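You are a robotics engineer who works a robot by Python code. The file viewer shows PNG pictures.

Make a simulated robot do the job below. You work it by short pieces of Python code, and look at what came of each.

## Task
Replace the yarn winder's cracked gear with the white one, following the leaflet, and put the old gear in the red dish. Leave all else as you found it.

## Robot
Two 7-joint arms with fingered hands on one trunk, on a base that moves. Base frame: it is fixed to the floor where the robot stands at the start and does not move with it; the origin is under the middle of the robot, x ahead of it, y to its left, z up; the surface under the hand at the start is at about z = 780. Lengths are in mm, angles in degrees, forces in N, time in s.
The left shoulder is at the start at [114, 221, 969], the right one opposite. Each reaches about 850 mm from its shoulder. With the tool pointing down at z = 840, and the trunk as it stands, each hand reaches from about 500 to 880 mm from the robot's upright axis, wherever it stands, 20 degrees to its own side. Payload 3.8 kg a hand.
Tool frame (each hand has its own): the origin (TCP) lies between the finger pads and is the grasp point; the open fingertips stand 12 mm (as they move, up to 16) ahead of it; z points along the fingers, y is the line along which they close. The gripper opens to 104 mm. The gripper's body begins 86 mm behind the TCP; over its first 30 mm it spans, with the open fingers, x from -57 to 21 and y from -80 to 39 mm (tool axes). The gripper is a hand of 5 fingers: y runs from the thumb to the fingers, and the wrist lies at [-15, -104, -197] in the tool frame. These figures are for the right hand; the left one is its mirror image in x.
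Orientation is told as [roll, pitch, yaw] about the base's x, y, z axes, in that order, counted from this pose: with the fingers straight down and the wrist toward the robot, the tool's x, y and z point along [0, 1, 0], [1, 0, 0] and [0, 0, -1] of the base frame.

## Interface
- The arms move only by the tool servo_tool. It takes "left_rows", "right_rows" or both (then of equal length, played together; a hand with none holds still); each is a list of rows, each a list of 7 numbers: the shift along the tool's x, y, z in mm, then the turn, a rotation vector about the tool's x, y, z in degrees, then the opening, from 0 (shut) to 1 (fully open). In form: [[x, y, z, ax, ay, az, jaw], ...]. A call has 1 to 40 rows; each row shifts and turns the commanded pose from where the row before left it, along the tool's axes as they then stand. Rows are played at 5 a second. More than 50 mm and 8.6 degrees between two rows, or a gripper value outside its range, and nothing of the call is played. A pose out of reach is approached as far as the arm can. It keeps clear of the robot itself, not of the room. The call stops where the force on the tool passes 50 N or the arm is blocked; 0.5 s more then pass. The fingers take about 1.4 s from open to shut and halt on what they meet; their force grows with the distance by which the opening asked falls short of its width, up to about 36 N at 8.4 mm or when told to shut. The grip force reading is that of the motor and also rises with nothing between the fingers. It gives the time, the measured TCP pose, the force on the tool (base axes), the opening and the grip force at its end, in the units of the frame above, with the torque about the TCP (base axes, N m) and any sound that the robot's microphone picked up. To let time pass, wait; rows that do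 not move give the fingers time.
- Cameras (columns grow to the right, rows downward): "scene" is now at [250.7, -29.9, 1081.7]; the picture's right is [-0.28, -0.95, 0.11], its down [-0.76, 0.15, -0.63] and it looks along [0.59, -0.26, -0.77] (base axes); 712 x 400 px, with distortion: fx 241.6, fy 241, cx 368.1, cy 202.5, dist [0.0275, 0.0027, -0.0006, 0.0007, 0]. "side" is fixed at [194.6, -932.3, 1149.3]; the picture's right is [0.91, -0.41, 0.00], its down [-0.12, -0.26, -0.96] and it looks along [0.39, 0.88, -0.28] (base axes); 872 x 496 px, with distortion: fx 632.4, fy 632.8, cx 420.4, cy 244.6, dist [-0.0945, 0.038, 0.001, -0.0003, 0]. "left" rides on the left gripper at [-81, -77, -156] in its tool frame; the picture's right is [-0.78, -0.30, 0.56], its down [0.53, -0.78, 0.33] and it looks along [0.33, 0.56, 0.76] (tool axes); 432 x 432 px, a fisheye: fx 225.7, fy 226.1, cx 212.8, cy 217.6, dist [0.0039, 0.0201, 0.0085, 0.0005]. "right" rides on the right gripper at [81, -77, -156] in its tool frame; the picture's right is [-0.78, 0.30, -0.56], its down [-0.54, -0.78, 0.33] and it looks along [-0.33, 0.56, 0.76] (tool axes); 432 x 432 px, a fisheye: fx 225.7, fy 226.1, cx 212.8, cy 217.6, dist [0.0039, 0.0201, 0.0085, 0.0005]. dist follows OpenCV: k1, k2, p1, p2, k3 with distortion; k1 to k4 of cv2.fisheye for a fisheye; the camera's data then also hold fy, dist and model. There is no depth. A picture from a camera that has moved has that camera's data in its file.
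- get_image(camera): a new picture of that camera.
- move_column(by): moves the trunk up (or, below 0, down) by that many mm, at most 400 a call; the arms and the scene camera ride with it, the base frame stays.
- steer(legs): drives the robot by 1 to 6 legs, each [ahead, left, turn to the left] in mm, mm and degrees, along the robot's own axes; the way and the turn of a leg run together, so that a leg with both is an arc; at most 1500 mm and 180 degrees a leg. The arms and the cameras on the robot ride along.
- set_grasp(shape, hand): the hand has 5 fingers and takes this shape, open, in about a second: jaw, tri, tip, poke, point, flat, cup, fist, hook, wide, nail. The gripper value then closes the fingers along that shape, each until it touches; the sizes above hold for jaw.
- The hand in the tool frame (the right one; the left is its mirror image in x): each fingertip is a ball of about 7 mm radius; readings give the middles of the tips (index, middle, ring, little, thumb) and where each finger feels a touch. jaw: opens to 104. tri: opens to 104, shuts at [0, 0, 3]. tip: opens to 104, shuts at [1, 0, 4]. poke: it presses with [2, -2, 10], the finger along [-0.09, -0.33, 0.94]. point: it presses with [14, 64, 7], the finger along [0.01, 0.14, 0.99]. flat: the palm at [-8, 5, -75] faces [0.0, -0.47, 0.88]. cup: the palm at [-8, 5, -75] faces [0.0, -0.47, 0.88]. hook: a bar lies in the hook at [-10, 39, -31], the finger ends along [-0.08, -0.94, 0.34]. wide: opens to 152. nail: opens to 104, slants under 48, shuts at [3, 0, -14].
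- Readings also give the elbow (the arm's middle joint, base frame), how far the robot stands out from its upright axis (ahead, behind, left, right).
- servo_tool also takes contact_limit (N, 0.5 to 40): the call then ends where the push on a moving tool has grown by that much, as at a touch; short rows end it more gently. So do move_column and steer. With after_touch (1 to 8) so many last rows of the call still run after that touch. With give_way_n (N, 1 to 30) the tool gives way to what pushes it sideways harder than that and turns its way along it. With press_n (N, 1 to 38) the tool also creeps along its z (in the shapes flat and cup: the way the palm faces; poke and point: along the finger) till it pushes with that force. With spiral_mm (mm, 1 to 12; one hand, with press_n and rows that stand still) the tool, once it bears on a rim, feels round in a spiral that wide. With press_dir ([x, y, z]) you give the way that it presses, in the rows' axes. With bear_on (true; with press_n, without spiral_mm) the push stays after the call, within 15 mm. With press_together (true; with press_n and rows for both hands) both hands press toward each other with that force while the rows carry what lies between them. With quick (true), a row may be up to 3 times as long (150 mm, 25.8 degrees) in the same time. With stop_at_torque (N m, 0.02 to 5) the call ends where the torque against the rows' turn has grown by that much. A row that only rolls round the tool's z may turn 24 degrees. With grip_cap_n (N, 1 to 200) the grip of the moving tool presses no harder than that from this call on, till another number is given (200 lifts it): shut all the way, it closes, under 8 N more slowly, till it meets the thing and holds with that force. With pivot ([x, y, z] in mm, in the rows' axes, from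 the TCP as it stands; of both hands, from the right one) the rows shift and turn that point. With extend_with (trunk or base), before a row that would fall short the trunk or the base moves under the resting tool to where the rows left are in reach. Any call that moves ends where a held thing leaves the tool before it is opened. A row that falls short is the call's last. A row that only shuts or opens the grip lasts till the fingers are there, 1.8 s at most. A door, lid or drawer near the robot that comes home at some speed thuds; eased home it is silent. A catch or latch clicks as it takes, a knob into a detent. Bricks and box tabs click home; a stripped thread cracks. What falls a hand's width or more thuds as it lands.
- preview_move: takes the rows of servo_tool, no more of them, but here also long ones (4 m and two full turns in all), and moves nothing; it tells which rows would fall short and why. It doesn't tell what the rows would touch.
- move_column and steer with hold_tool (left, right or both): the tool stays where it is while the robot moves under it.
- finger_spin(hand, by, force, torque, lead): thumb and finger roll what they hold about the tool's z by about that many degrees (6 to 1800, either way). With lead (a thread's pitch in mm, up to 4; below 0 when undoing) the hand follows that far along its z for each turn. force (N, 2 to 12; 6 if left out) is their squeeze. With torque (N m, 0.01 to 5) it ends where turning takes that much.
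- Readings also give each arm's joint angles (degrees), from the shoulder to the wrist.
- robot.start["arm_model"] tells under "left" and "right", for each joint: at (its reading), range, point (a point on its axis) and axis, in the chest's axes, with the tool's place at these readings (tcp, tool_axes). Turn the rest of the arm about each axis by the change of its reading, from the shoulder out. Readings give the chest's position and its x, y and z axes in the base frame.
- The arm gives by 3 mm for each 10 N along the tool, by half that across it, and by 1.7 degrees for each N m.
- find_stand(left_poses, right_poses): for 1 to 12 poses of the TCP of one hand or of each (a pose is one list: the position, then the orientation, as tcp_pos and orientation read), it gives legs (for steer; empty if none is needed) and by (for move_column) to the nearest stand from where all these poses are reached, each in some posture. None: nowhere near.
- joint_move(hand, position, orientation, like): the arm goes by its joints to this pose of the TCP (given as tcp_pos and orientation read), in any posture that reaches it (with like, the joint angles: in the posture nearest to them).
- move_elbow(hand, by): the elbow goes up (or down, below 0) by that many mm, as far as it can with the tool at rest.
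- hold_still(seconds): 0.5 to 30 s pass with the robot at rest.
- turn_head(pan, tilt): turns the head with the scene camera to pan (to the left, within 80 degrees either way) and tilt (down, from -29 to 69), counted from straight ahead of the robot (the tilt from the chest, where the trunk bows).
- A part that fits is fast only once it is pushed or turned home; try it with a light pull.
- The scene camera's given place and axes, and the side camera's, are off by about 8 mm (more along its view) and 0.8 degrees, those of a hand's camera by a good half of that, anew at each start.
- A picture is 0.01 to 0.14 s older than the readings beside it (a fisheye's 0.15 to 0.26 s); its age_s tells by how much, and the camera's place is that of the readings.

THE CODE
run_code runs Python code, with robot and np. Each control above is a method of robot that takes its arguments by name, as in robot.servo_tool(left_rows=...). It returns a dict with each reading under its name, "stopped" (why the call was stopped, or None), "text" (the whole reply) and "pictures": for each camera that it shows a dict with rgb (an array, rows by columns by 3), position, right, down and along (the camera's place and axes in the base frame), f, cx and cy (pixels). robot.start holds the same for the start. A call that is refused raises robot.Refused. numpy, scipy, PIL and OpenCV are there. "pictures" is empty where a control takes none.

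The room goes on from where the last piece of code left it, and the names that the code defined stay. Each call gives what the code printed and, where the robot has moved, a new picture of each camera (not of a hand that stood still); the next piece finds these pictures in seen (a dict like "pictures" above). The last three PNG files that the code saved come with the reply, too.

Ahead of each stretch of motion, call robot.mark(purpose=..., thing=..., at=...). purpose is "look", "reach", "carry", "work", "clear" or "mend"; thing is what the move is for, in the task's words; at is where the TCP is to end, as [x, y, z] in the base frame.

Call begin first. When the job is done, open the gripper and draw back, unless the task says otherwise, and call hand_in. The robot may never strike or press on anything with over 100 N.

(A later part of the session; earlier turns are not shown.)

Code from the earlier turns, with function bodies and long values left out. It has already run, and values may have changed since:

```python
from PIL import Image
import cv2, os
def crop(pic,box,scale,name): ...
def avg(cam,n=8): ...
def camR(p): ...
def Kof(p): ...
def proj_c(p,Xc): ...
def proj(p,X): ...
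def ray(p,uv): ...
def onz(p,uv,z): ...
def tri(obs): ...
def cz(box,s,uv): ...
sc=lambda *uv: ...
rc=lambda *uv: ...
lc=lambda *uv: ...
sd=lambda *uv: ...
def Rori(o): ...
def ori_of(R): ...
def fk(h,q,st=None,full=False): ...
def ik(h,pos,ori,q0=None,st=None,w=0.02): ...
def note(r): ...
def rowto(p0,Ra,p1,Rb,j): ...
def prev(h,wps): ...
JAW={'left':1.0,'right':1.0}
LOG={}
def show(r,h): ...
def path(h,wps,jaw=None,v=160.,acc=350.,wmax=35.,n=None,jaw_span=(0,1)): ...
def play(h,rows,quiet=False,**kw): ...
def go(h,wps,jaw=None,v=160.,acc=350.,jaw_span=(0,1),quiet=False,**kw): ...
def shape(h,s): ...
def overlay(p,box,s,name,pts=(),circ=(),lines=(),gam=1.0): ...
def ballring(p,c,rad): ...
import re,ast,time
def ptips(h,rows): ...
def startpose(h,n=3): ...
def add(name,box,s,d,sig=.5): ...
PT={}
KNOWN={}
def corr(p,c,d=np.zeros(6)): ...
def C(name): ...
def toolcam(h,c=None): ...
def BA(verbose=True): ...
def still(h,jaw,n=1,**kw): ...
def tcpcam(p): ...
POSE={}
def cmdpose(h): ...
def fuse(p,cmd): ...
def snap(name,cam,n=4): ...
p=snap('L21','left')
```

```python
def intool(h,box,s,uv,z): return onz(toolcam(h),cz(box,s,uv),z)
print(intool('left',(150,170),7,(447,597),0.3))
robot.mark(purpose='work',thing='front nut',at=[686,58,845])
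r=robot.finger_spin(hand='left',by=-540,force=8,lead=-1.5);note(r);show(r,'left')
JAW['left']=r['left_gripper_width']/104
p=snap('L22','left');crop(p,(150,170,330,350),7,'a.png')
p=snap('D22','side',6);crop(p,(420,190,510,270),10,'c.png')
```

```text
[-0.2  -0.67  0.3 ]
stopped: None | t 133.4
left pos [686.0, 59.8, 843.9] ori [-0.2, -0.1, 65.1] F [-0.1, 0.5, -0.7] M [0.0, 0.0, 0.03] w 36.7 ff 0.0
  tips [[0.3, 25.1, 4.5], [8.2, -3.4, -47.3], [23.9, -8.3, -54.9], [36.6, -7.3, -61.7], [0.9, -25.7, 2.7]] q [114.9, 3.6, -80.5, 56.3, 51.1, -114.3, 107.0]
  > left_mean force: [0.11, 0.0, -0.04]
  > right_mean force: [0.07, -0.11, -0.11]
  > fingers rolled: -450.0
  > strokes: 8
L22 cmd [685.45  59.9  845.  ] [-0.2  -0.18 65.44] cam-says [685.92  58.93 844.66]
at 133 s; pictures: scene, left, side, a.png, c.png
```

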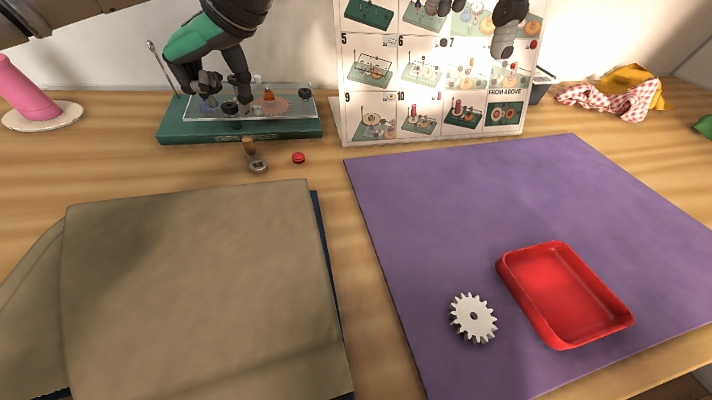

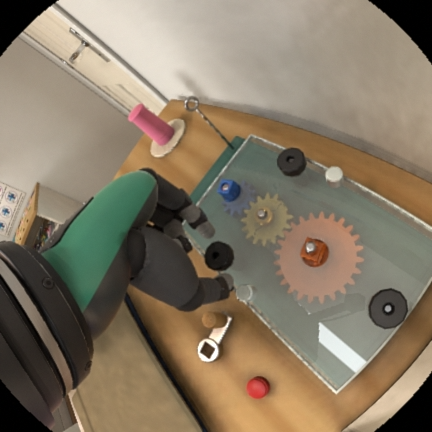

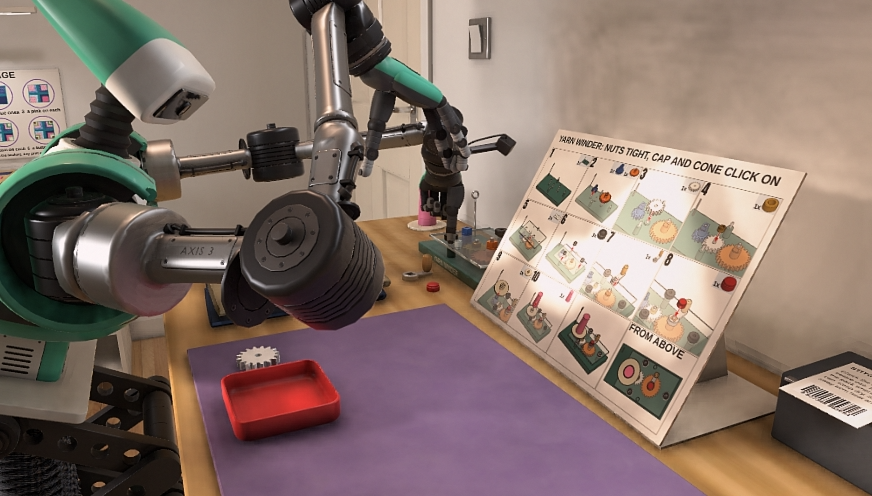

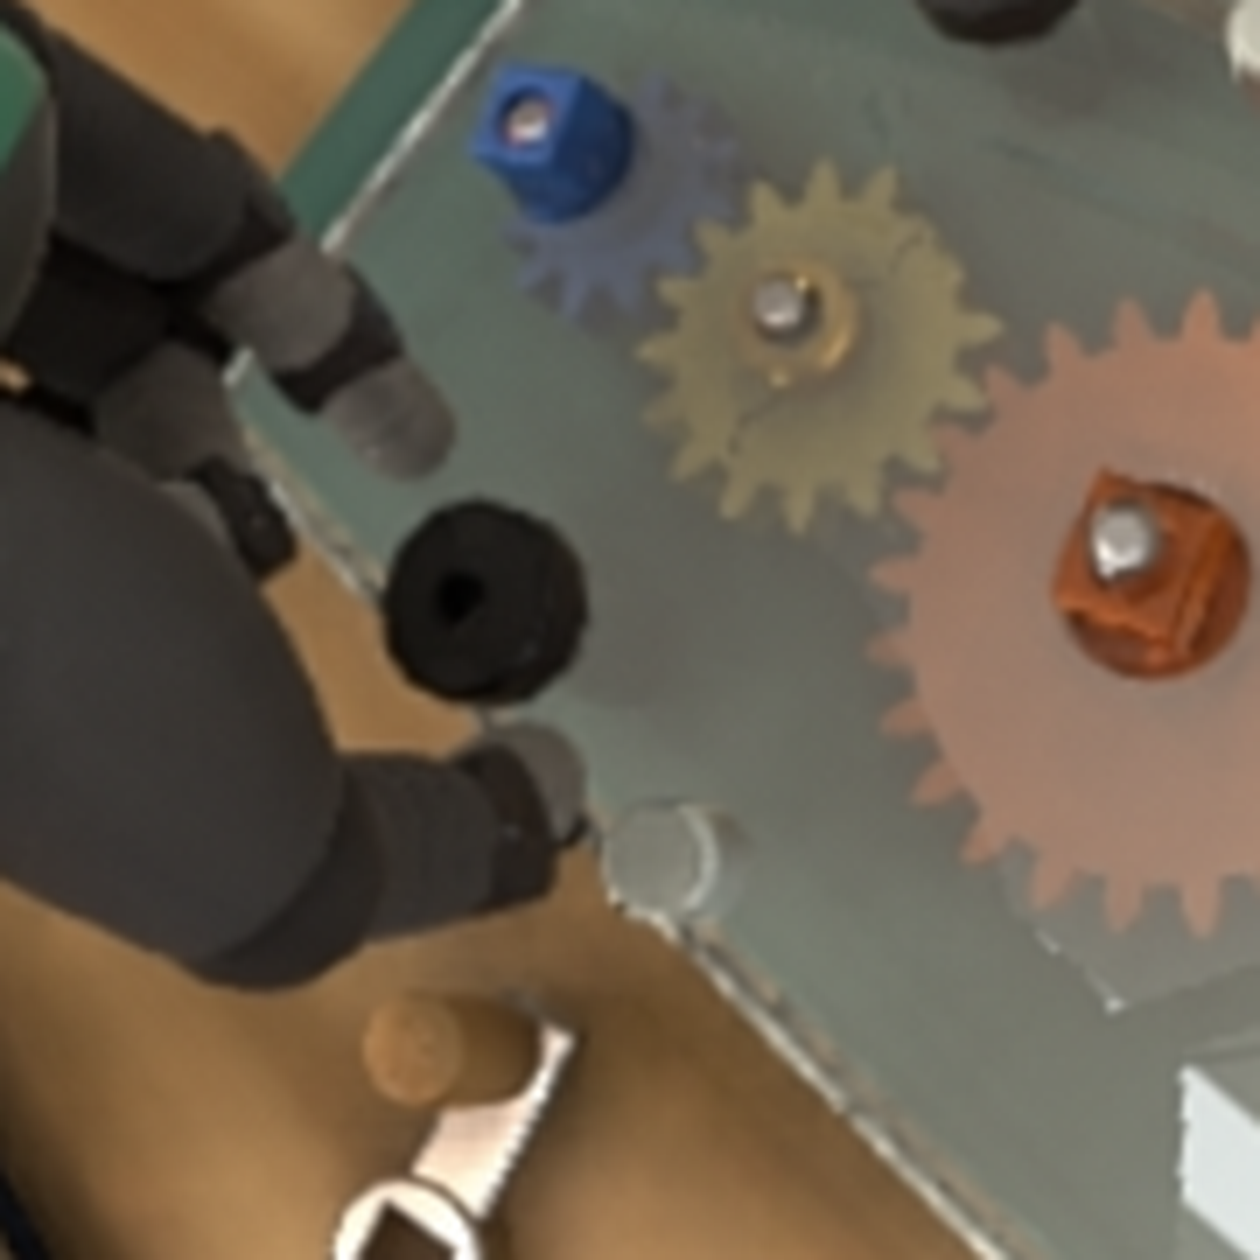

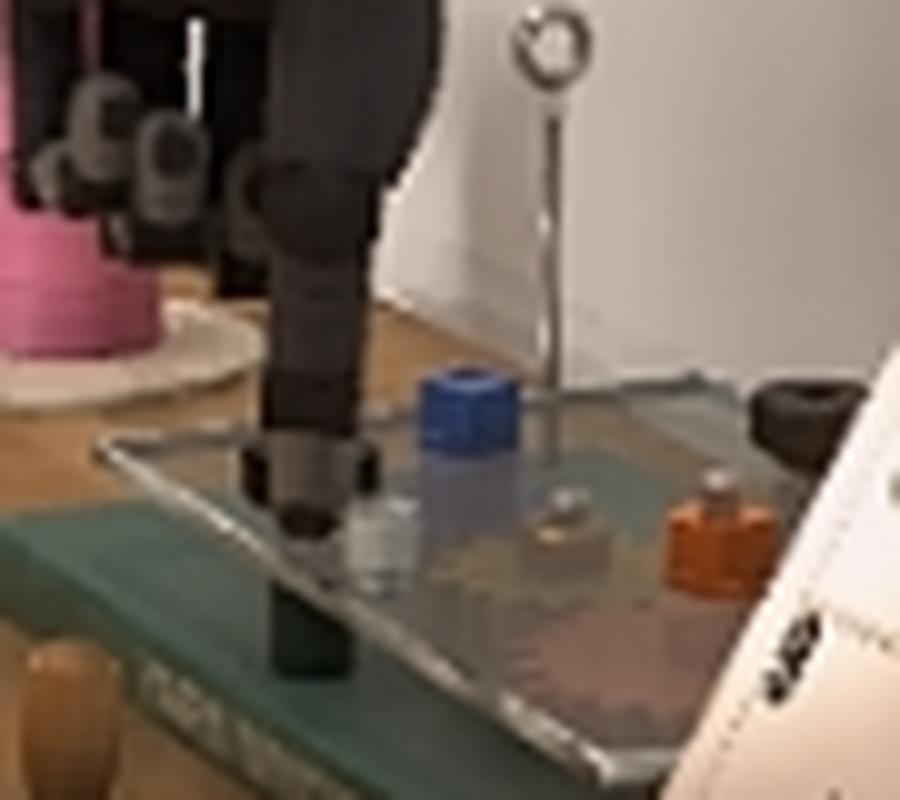

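```python
print(r['text'][-600:])
p=LOG['L22'];crop(p,(200,130,432,360),6,'a.png')
p=snap('S22','scene',8);crop(p,(190,70,330,130),10,'b.png')
crop(LOG['S20'],(190,70,330,130),10,'c.png')
```

```text
ight_gripper_width: 103.5
right_finger_force: 0.2
right_shape: jaw
right_fingertips: [[6.2, 57.8, 2.9], [-10.6, 58.9, 4.9], [-27.9, 59.1, 0.5], [-43.6, 57.5, -19.4], [-0.2, -58.6, 1.8]]
right_joint angles: [111.0, 51.8, -40.6, 117.6, -103.0, 115.4, -127.1]
right_elbow: [309.8, -439.6, 985.6]
trunk travel left (down, up): [-74.0, 383.0]
robot x, y, heading: [-2.6, -1.0, -0.0]
stands out: [723.0, 316.0, 302.0, 518.0]
chest position: [77.6, -0.4, 981.6]
chest axes: [[0.9282, 0.0, -0.372], [0.0, 1.0, 0.0001], [0.372, -0.0001, 0.9282]]
head pan, tilt: [-17.5, 29.6]
fingers rolled: -450.0
strokes: 8
at 133 s; pictures: a.png, b.png, c.png
```

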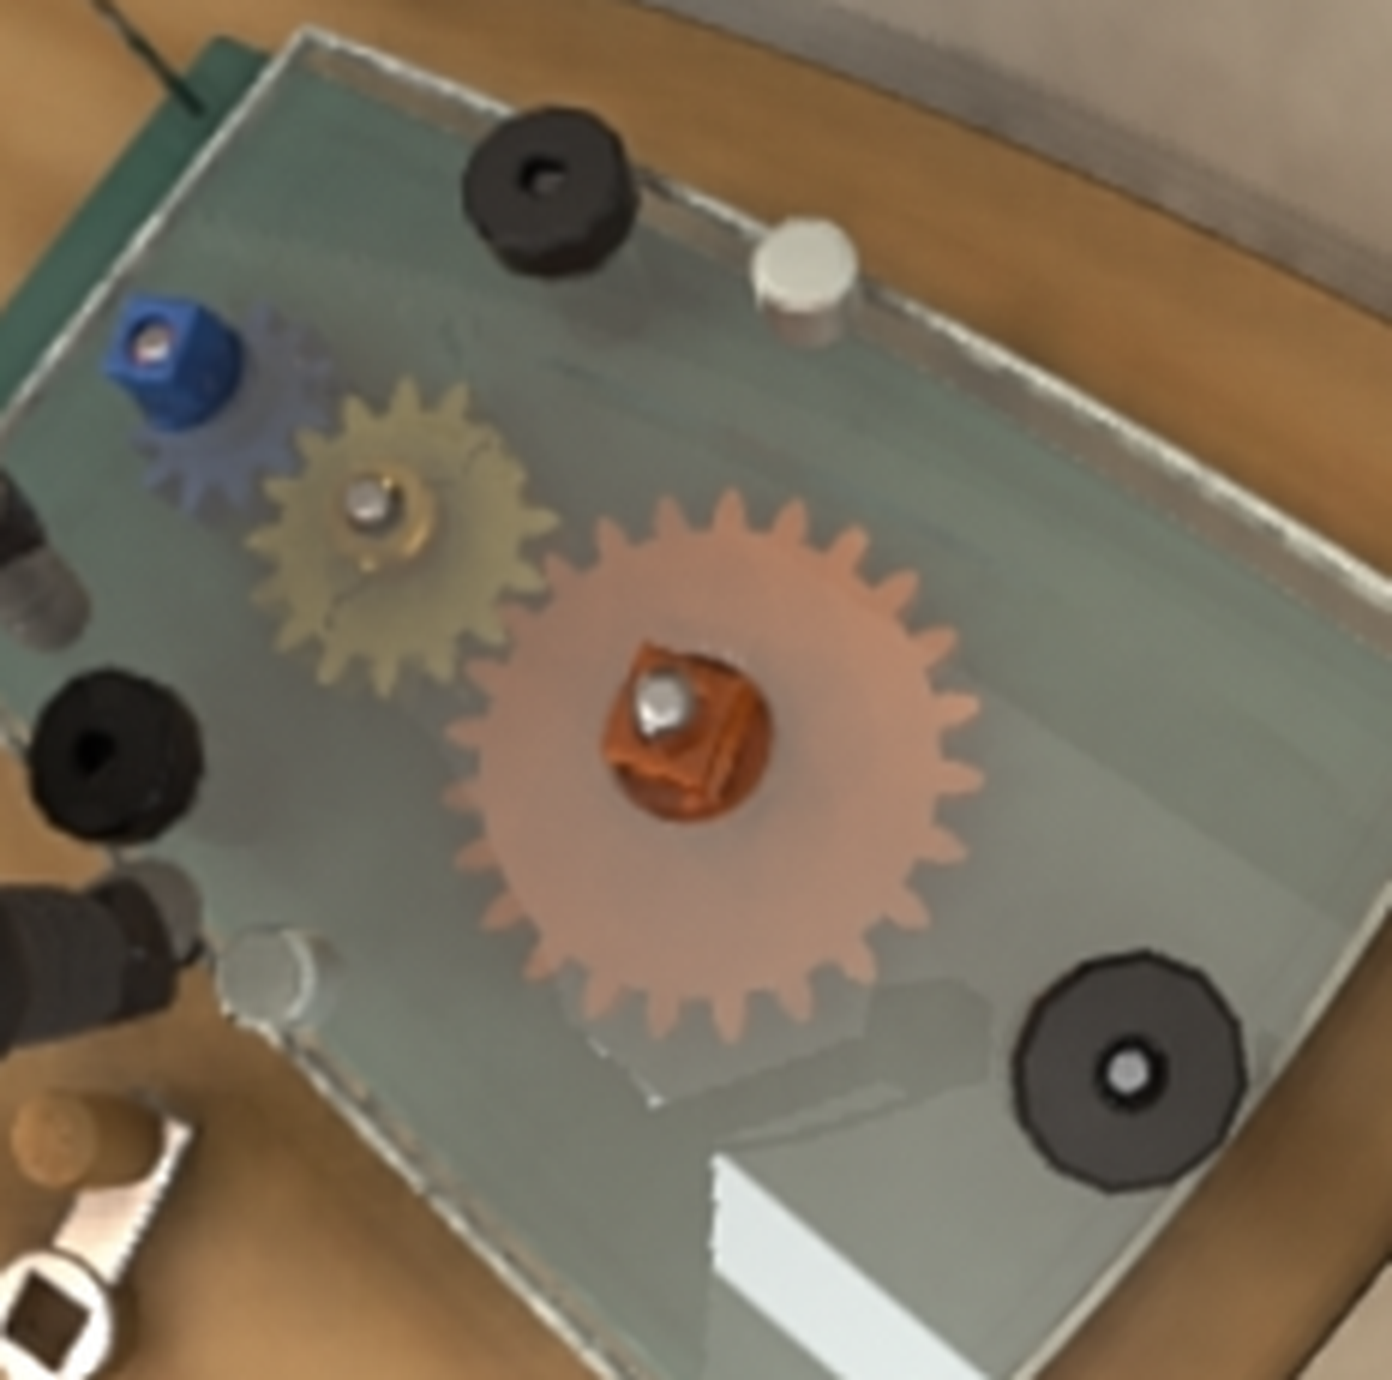

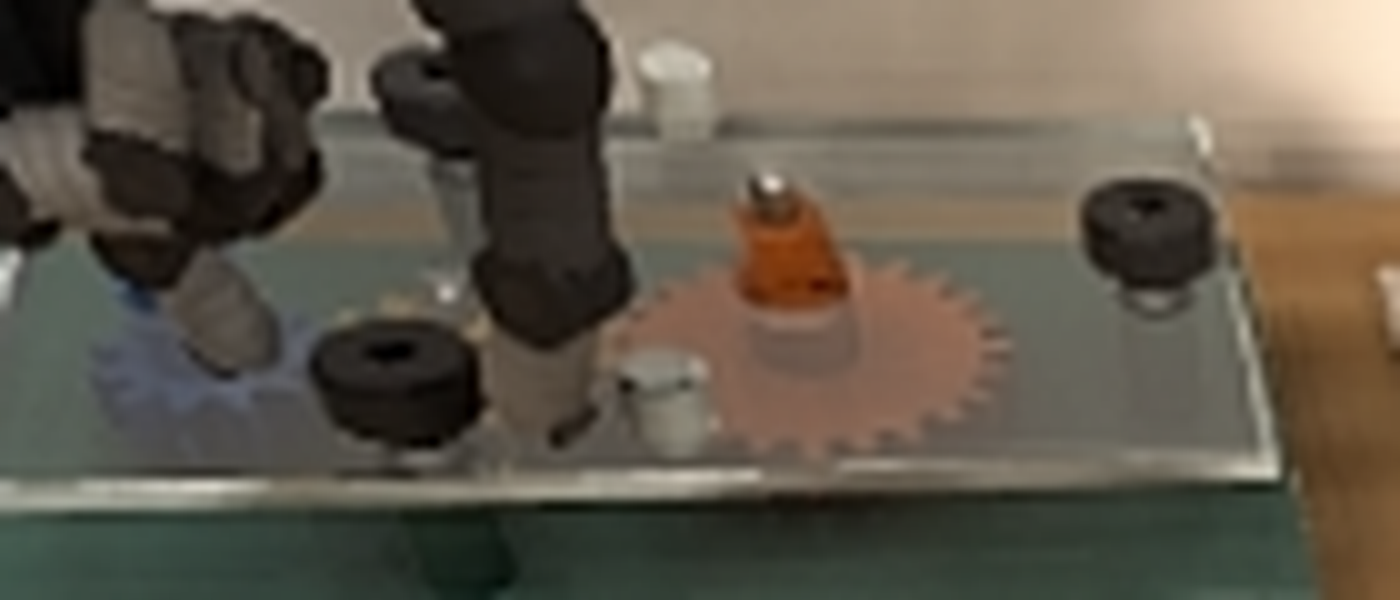

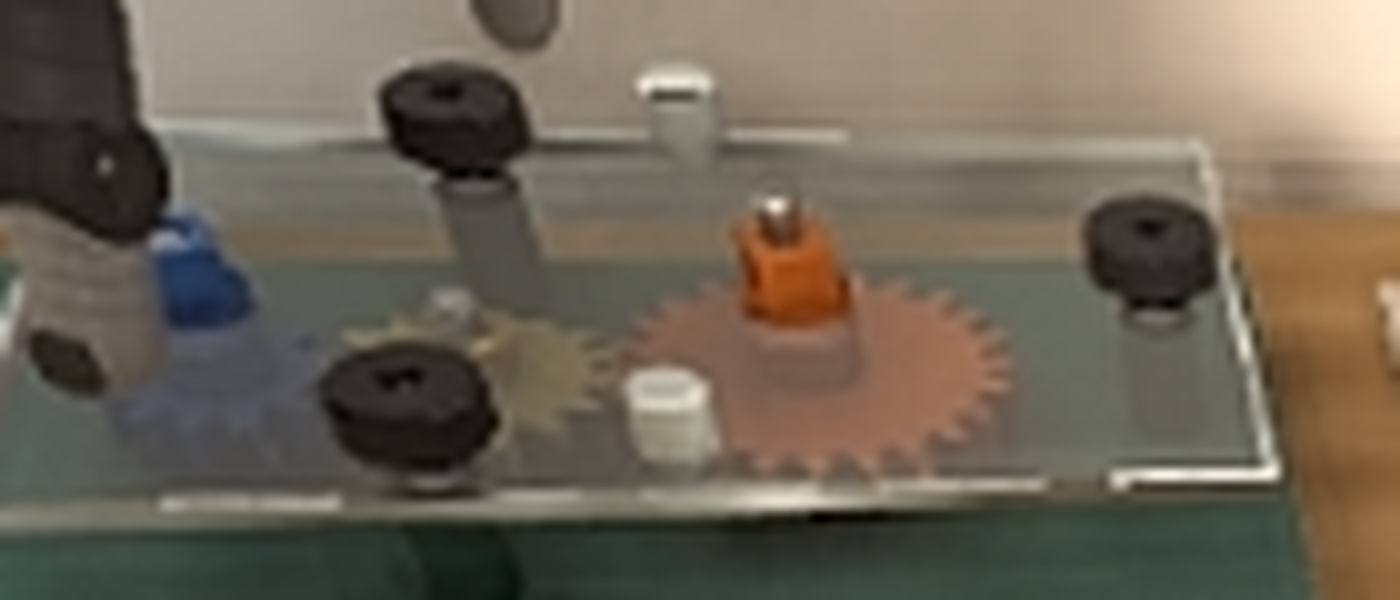

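```python
add('L22',(200,130),6,dict(nutB=(543,176),nutR=(1131,1071),knobB=(805,262),knobF=(259,971),covBL=(307,31),pinI=(367,500),pinO=(659,701),pinBlue=(151,343)))
add('S22',(190,70),10,dict(nutR=(1146,207),knobB=(672,65),knobF=(662,371),pinO=(768,187),covFR=(1274,468)))
add('L21',(150,170),7,dict(nutF=(447,597),knobF=(684,346),pinO=(474,19),covFL=(259,1068)))
BA()
def onaxis(p,uv,xy):
    d=ray(p,uv);o=p['position'];t=((np.array(xy)-o[:2])@d[:2])/(d[:2]@d[:2]);X=o+t*d;return X
print('nut now',onaxis(C('L22'),cz((200,130),6,(95,751)),PT['nutF'][:2]),onaxis(C('S22'),cz((190,70),10,(392,351)),PT['nutF'][:2]))
def ortho(p,c,z,half,name=None,s=12,gam=1.):
    # top view: up = +x, left = +y
    n=int(2*half*s);g=(np.arange(n)+.5)/s-half
    X=np.stack([c[0]-g[:,None]+0*g[None,:],c[1]-g[None,:]+0*g[:,None],np.full((n,n),z)],-1).reshape(-1,3)
    uv=proj(p,X).reshape(n,n,2).astype(np.float32)
    im=cv2.remap(p['rgb'],uv[...,0],uv[...,1],cv2.INTER_CUBIC)
    if gam!=1: im=(255*(im/255.)**gam).astype(np.uint8)
    if name: Image.fromarray(im).save(name)
    return im
a=ortho(C('L22'),(737,45),811,85,s=7);b=ortho(C('L17'),(737,45),811,85,s=7)
Image.fromarray(a).save('a.png');Image.fromarray(((a.astype(int)+b)//2).astype(np.uint8)).save('b.png')
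```

```text
cost 49.25039951994935 n 290
left [ 0.01  5.69  0.73  0.05  0.29 -0.27]
right [ 2.28  3.42 -1.82 -0.42  0.13  0.21]
scene [ 0.02 -1.48  7.2   0.5   0.04 -0.14]
side [-3.28  2.07 -0.73  0.07 -0.33  0.58]
0left [-0.15  0.27 -0.05  0.02  0.01  0.02] rms 0.32
0right [-0.07 -0.08  0.04 -0.    0.   -0.01] rms 0.41
0scene [-0.06  0.09 -0.16  0.01  0.02  0.01] rms 0.49
0side [-0.03  0.   -0.02  0.    0.01  0.  ] rms 0.46
L1 [-0.37 -0.08  0.   -0.01  0.03 -0.02] rms 0.33
L14 [-0.18 -0.07  0.15 -0.02  0.01 -0.02] rms 0.32
L15 [ 0.98  0.03  0.07  0.02 -0.02 -0.01] rms 0.35
L2 [ 0.24 -0.35 -0.34 -0.    0.01  0.02] rms 0.5
L20 [ 0.16  0.08 -0.01  0.02 -0.02 -0.01] rms 0.39
L21 [ 0.2  -0.22  0.05 -0.01 -0.02 -0.02] rms 0.36
L22 [-0.26 -0.24 -0.15 -0.01 -0.    0.03] rms 0.37
L3 [ 0.45 -0.24  0.27 -0.01 -0.04 -0.02] rms 0.31
L8 [-1.07  1.03 -0.22  0.    0.06  0.05] rms 0.44
S20 [ 0.05 -0.    0.03 -0.01 -0.   -0.  ] rms 0.25
S22 [ 0.09 -0.07  0.22 -0.01 -0.03 -0.01] rms 0.38
S8 [-0.05 -0.03 -0.1  -0.    0.01  0.01] rms 0.32
baseFL [672.9  175.83 798.91] [0.9  0.79 1.46]
baseFR [664.27 -89.38 798.43] [1.03 0.91 1.77]
cap [735.28  -2.81 849.7 ] [0.53 0.44 1.14]
conetop [738.83  98.69 917.12] [0.66 0.48 1.14]
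covBL [805.05 124.07 826.83] [1.06 1.02 1.46]
covBR [800.06 -87.52 826.76] [0.94 0.73 1.16]
covFL [674.45 127.72 826.86] [0.61 0.55 1.11]
covFR [668.02 -83.29 826.91] [0.6  0.59 1.1 ]
handle [774.4   -3.63 864.35] [1.07 0.65 1.54]
knobB [794.13  14.06 841.56] [0.64 0.48 1.04]
knobF [679.65  17.6  841.55] [0.41 0.36 1.02]
leafBL [ 628.38 -124.02  783.22] [0.74 0.96 1.48]
leafBR [ 616.61 -543.43  782.96] [2.67 3.05 2.46]
leafTL [ 777.78 -128.99 1042.96] [2.97 1.78 1.77]
matTL [ 588.77 -116.24  784.21] [0.82 0.92 1.4 ]
nutB [789.48  54.95 841.2 ] [0.63 0.49 1.03]
nutF [685.78  58.26 841.2 ] [0.43 0.38 1.01]
nutR [733.95 -70.05 841.17] [0.53 0.49 1.02]
pinBlue [738.77  98.03 839.33] [0.67 0.75 1.28]
pinI [737.56  56.51 826.39] [0.59 0.48 1.19]
pinO [735.85  -2.86 845.6 ] [0.48 0.38 1.06]
stand [ 820.04 -128.87  783.25] [1.41 1.17 1.7 ]
white [ 290.32 -198.4   798.36] [1.6  2.   2.51]
tip left [-1.03 -0.84]
tip left [ 0.23 -1.28]
tip left [-0.89  2.44]
tip left [1.23 0.18]
tip left [-0.41  0.07]
nut now [685.92  58.31 842.31] [685.86  57.86 842.81]
at 133 s; pictures: a.png, b.png
```

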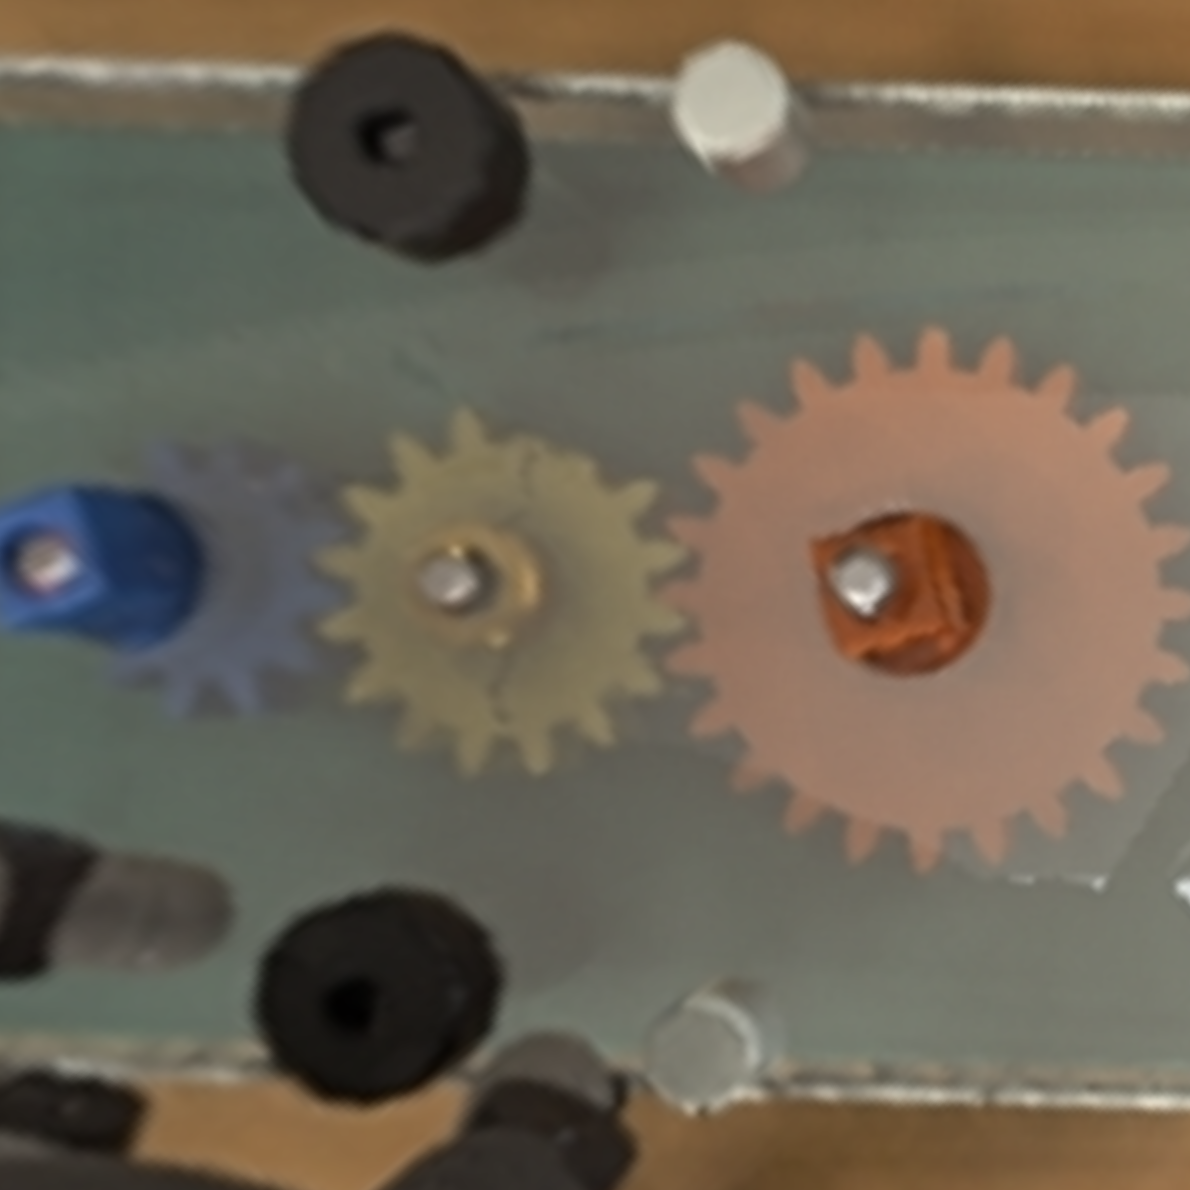

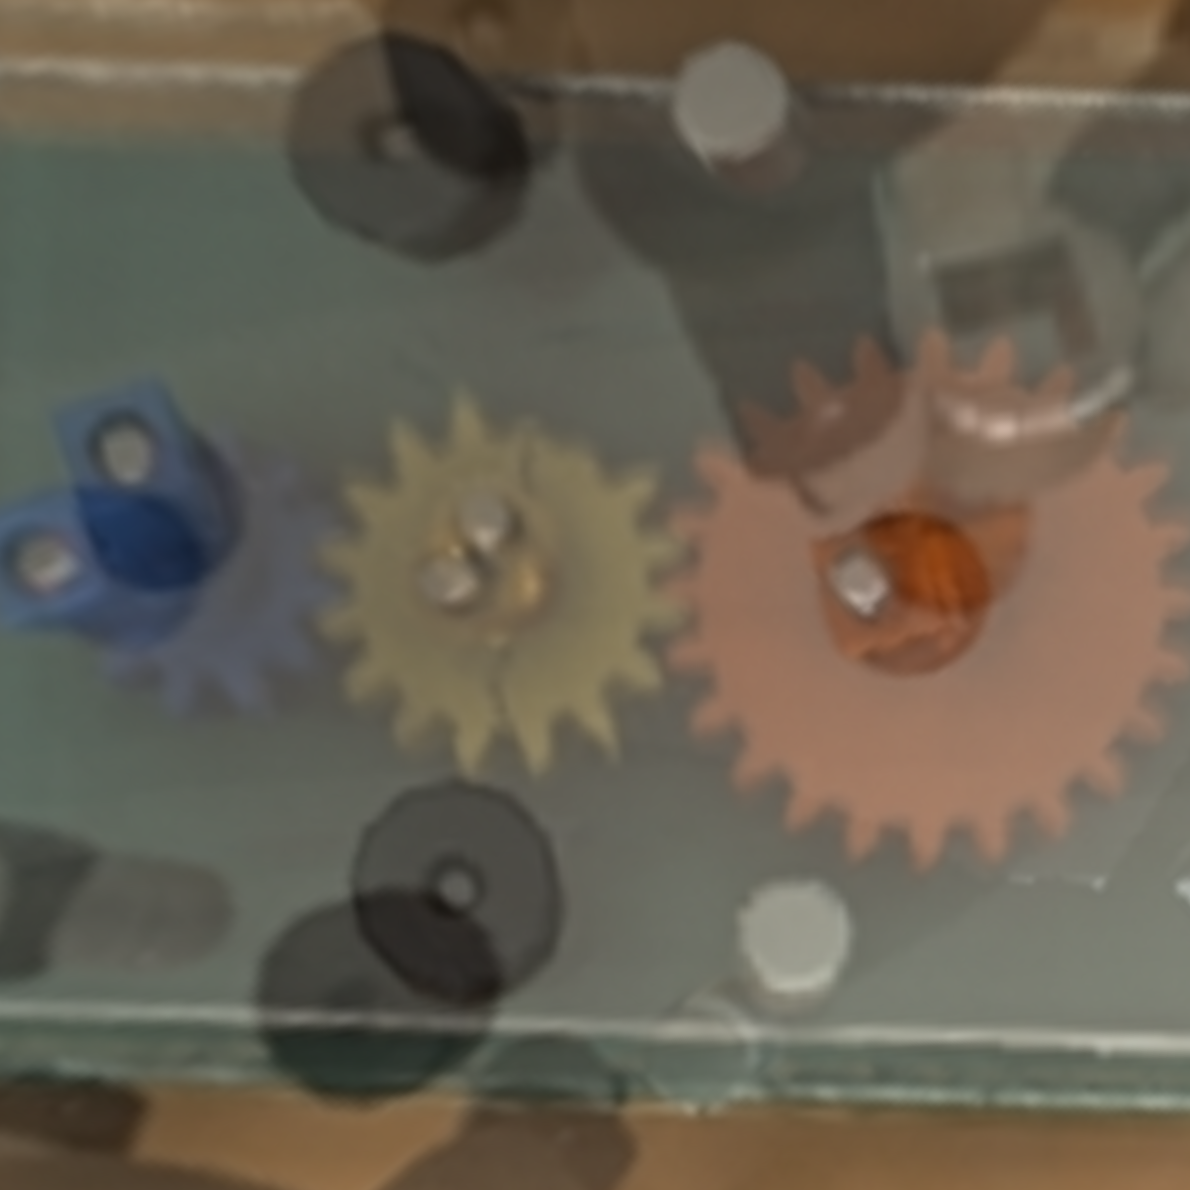

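```python
t0=time.time()
r=robot.finger_spin(hand='left',by=-180,force=6,lead=-1.0);note(r);show(r,'left');print('wall',time.time()-t0)
JAW['left']=r['left_gripper_width']/104
p=snap('L23','left');crop(p,(150,170,330,350),7,'a.png')
p=snap('S23','scene',8);crop(p,(190,70,330,130),10,'b.png')
```

```text
stopped: None | t 162.4
left pos [686.2, 59.6, 846.6] ori [-0.2, -0.2, 64.8] F [0.8, -0.2, 0.0] M [0.03, -0.01, 0.0] w 30.4 ff 0.0
  tips [[-0.1, 23.4, 3.5], [8.3, -4.1, -46.8], [24.3, -6.7, -54.2], [37.1, -8.6, -62.2], [-0.1, -23.5, 2.6]] q [113.2, 3.3, -78.0, 56.2, 48.1, -115.0, 105.8]
  > left_mean force: [0.08, -0.25, -0.48]
  > right_mean force: [0.24, 0.09, 0.15]
  > fingers rolled: -180.0
  > strokes: 3
wall 50.67426633834839
L23 cmd [685.25  60.   846.  ] [-0.22 -0.15 64.98] cam-says [685.29  58.28 844.82]
at 162 s; pictures: scene, left, side, a.png, b.png
```

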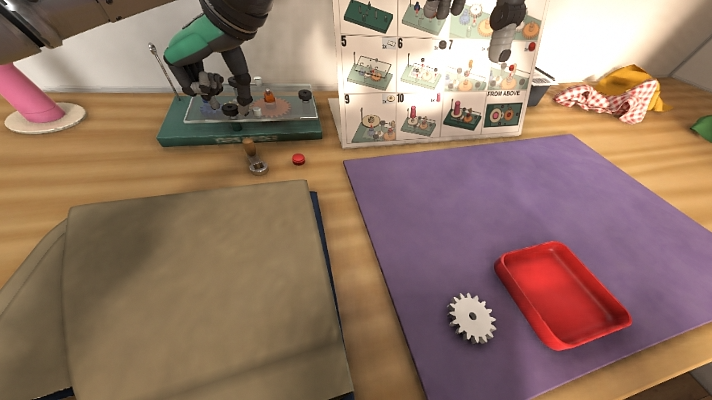

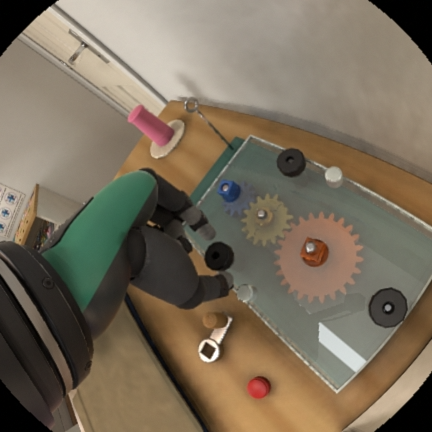

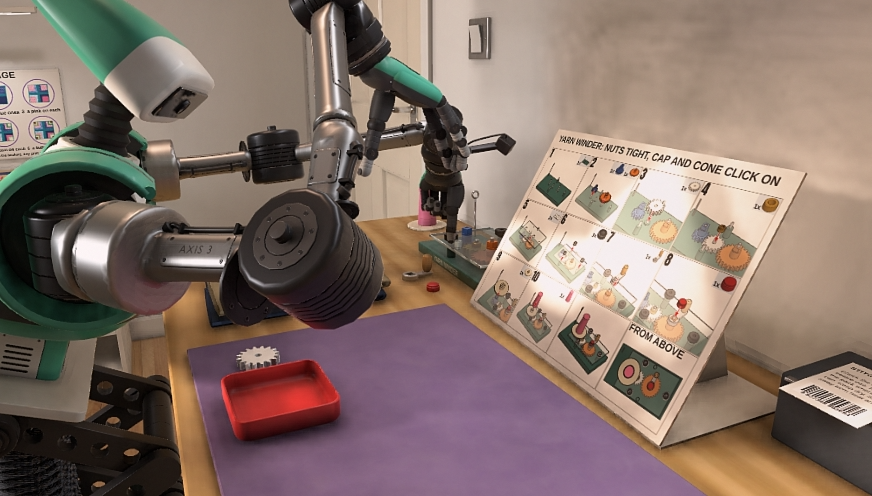

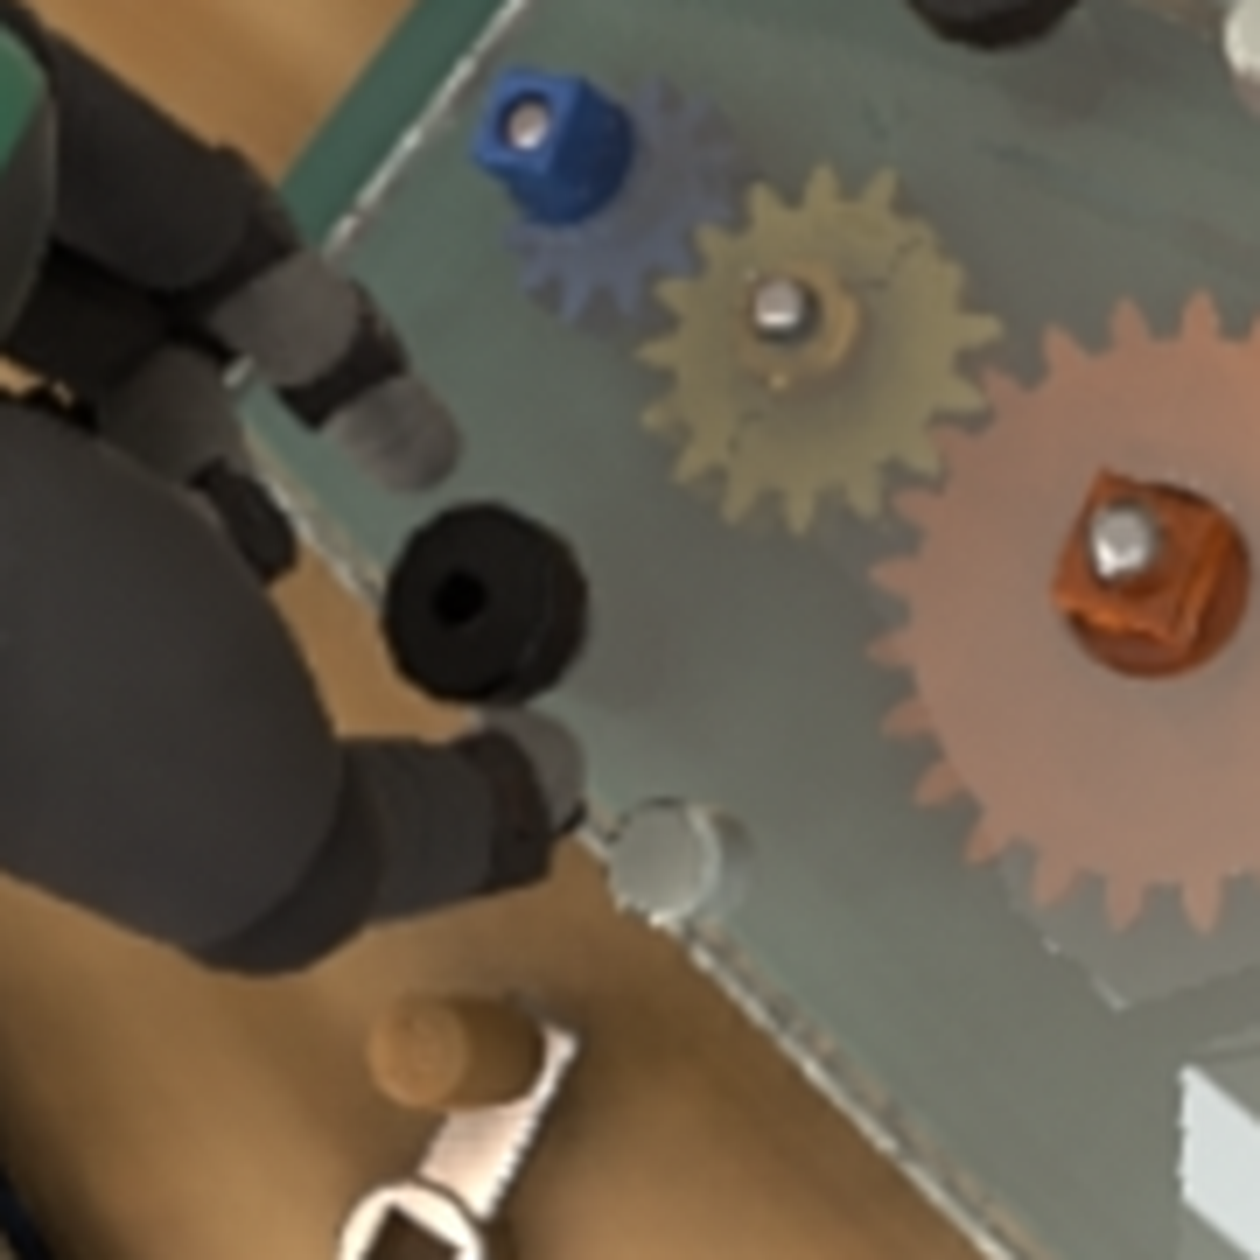

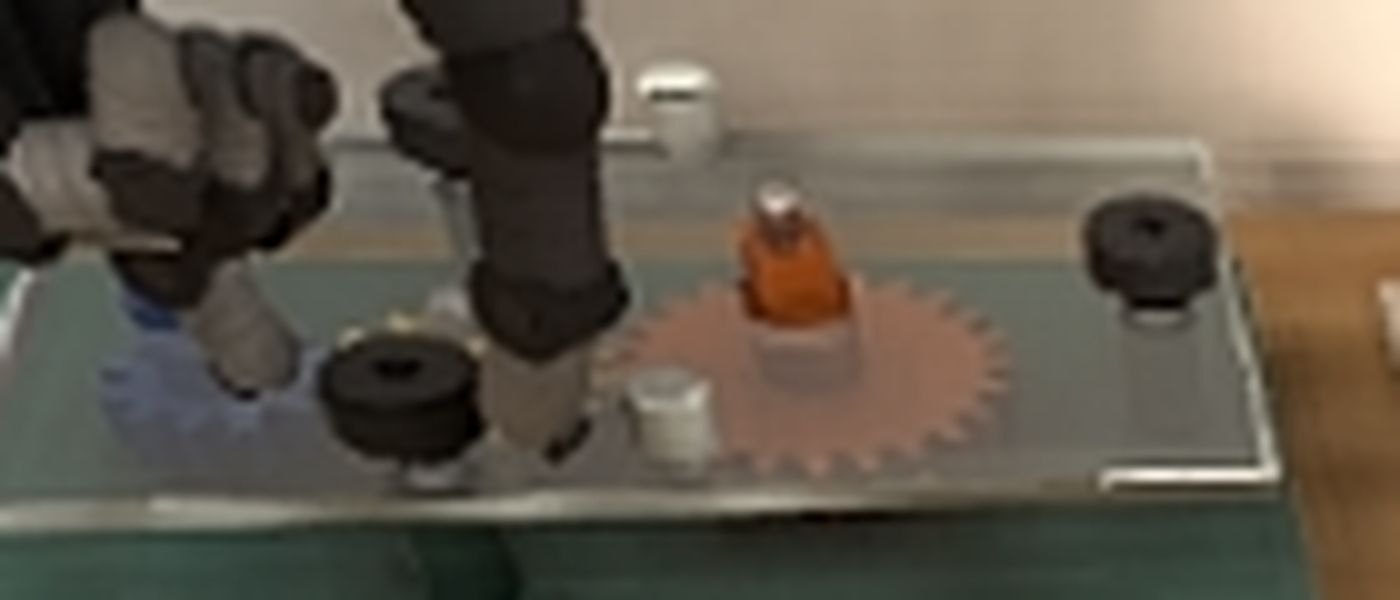

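```python
r=go('left',[([685.7,58.8,843.5],[0,0,65])],quiet=True)
t0=time.time()
r=robot.finger_spin(hand='left',by=-1080,force=6,lead=-0.9);note(r);show(r,'left');print('wall',time.time()-t0)
JAW['left']=r['left_gripper_width']/104
p=snap('L24','left');crop(p,(150,170,330,350),7,'a.png')
p=snap('S24','scene',8);crop(p,(190,70,330,130),10,'b.png')
```

```text
stopped: None | t 231.5
left pos [686.0, 58.3, 846.1] ori [-0.1, -0.3, 64.6] F [0.2, 0.5, -0.3] M [0.01, 0.01, 0.0] w 27.3 ff 0.1
  tips [[0.2, 21.3, 4.8], [8.7, -2.8, -48.4], [24.3, -6.7, -54.2], [35.8, -8.1, -62.4], [0.0, -23.0, 1.8]] q [118.6, 3.7, -88.2, 55.8, 59.3, -110.6, 108.6]
  > left_mean force: [-0.3, -0.2, -0.46]
  > right_mean force: [0.04, -0.08, -0.11]
  > fingers rolled: -360.0
  > strokes: 6
wall 109.68171429634094
L24 cmd [685.95  58.15 846.  ] [-0.11 -0.22 64.59] cam-says [687.28  57.25 845.51]
at 232 s; pictures: scene, left, side, a.png, b.png
```

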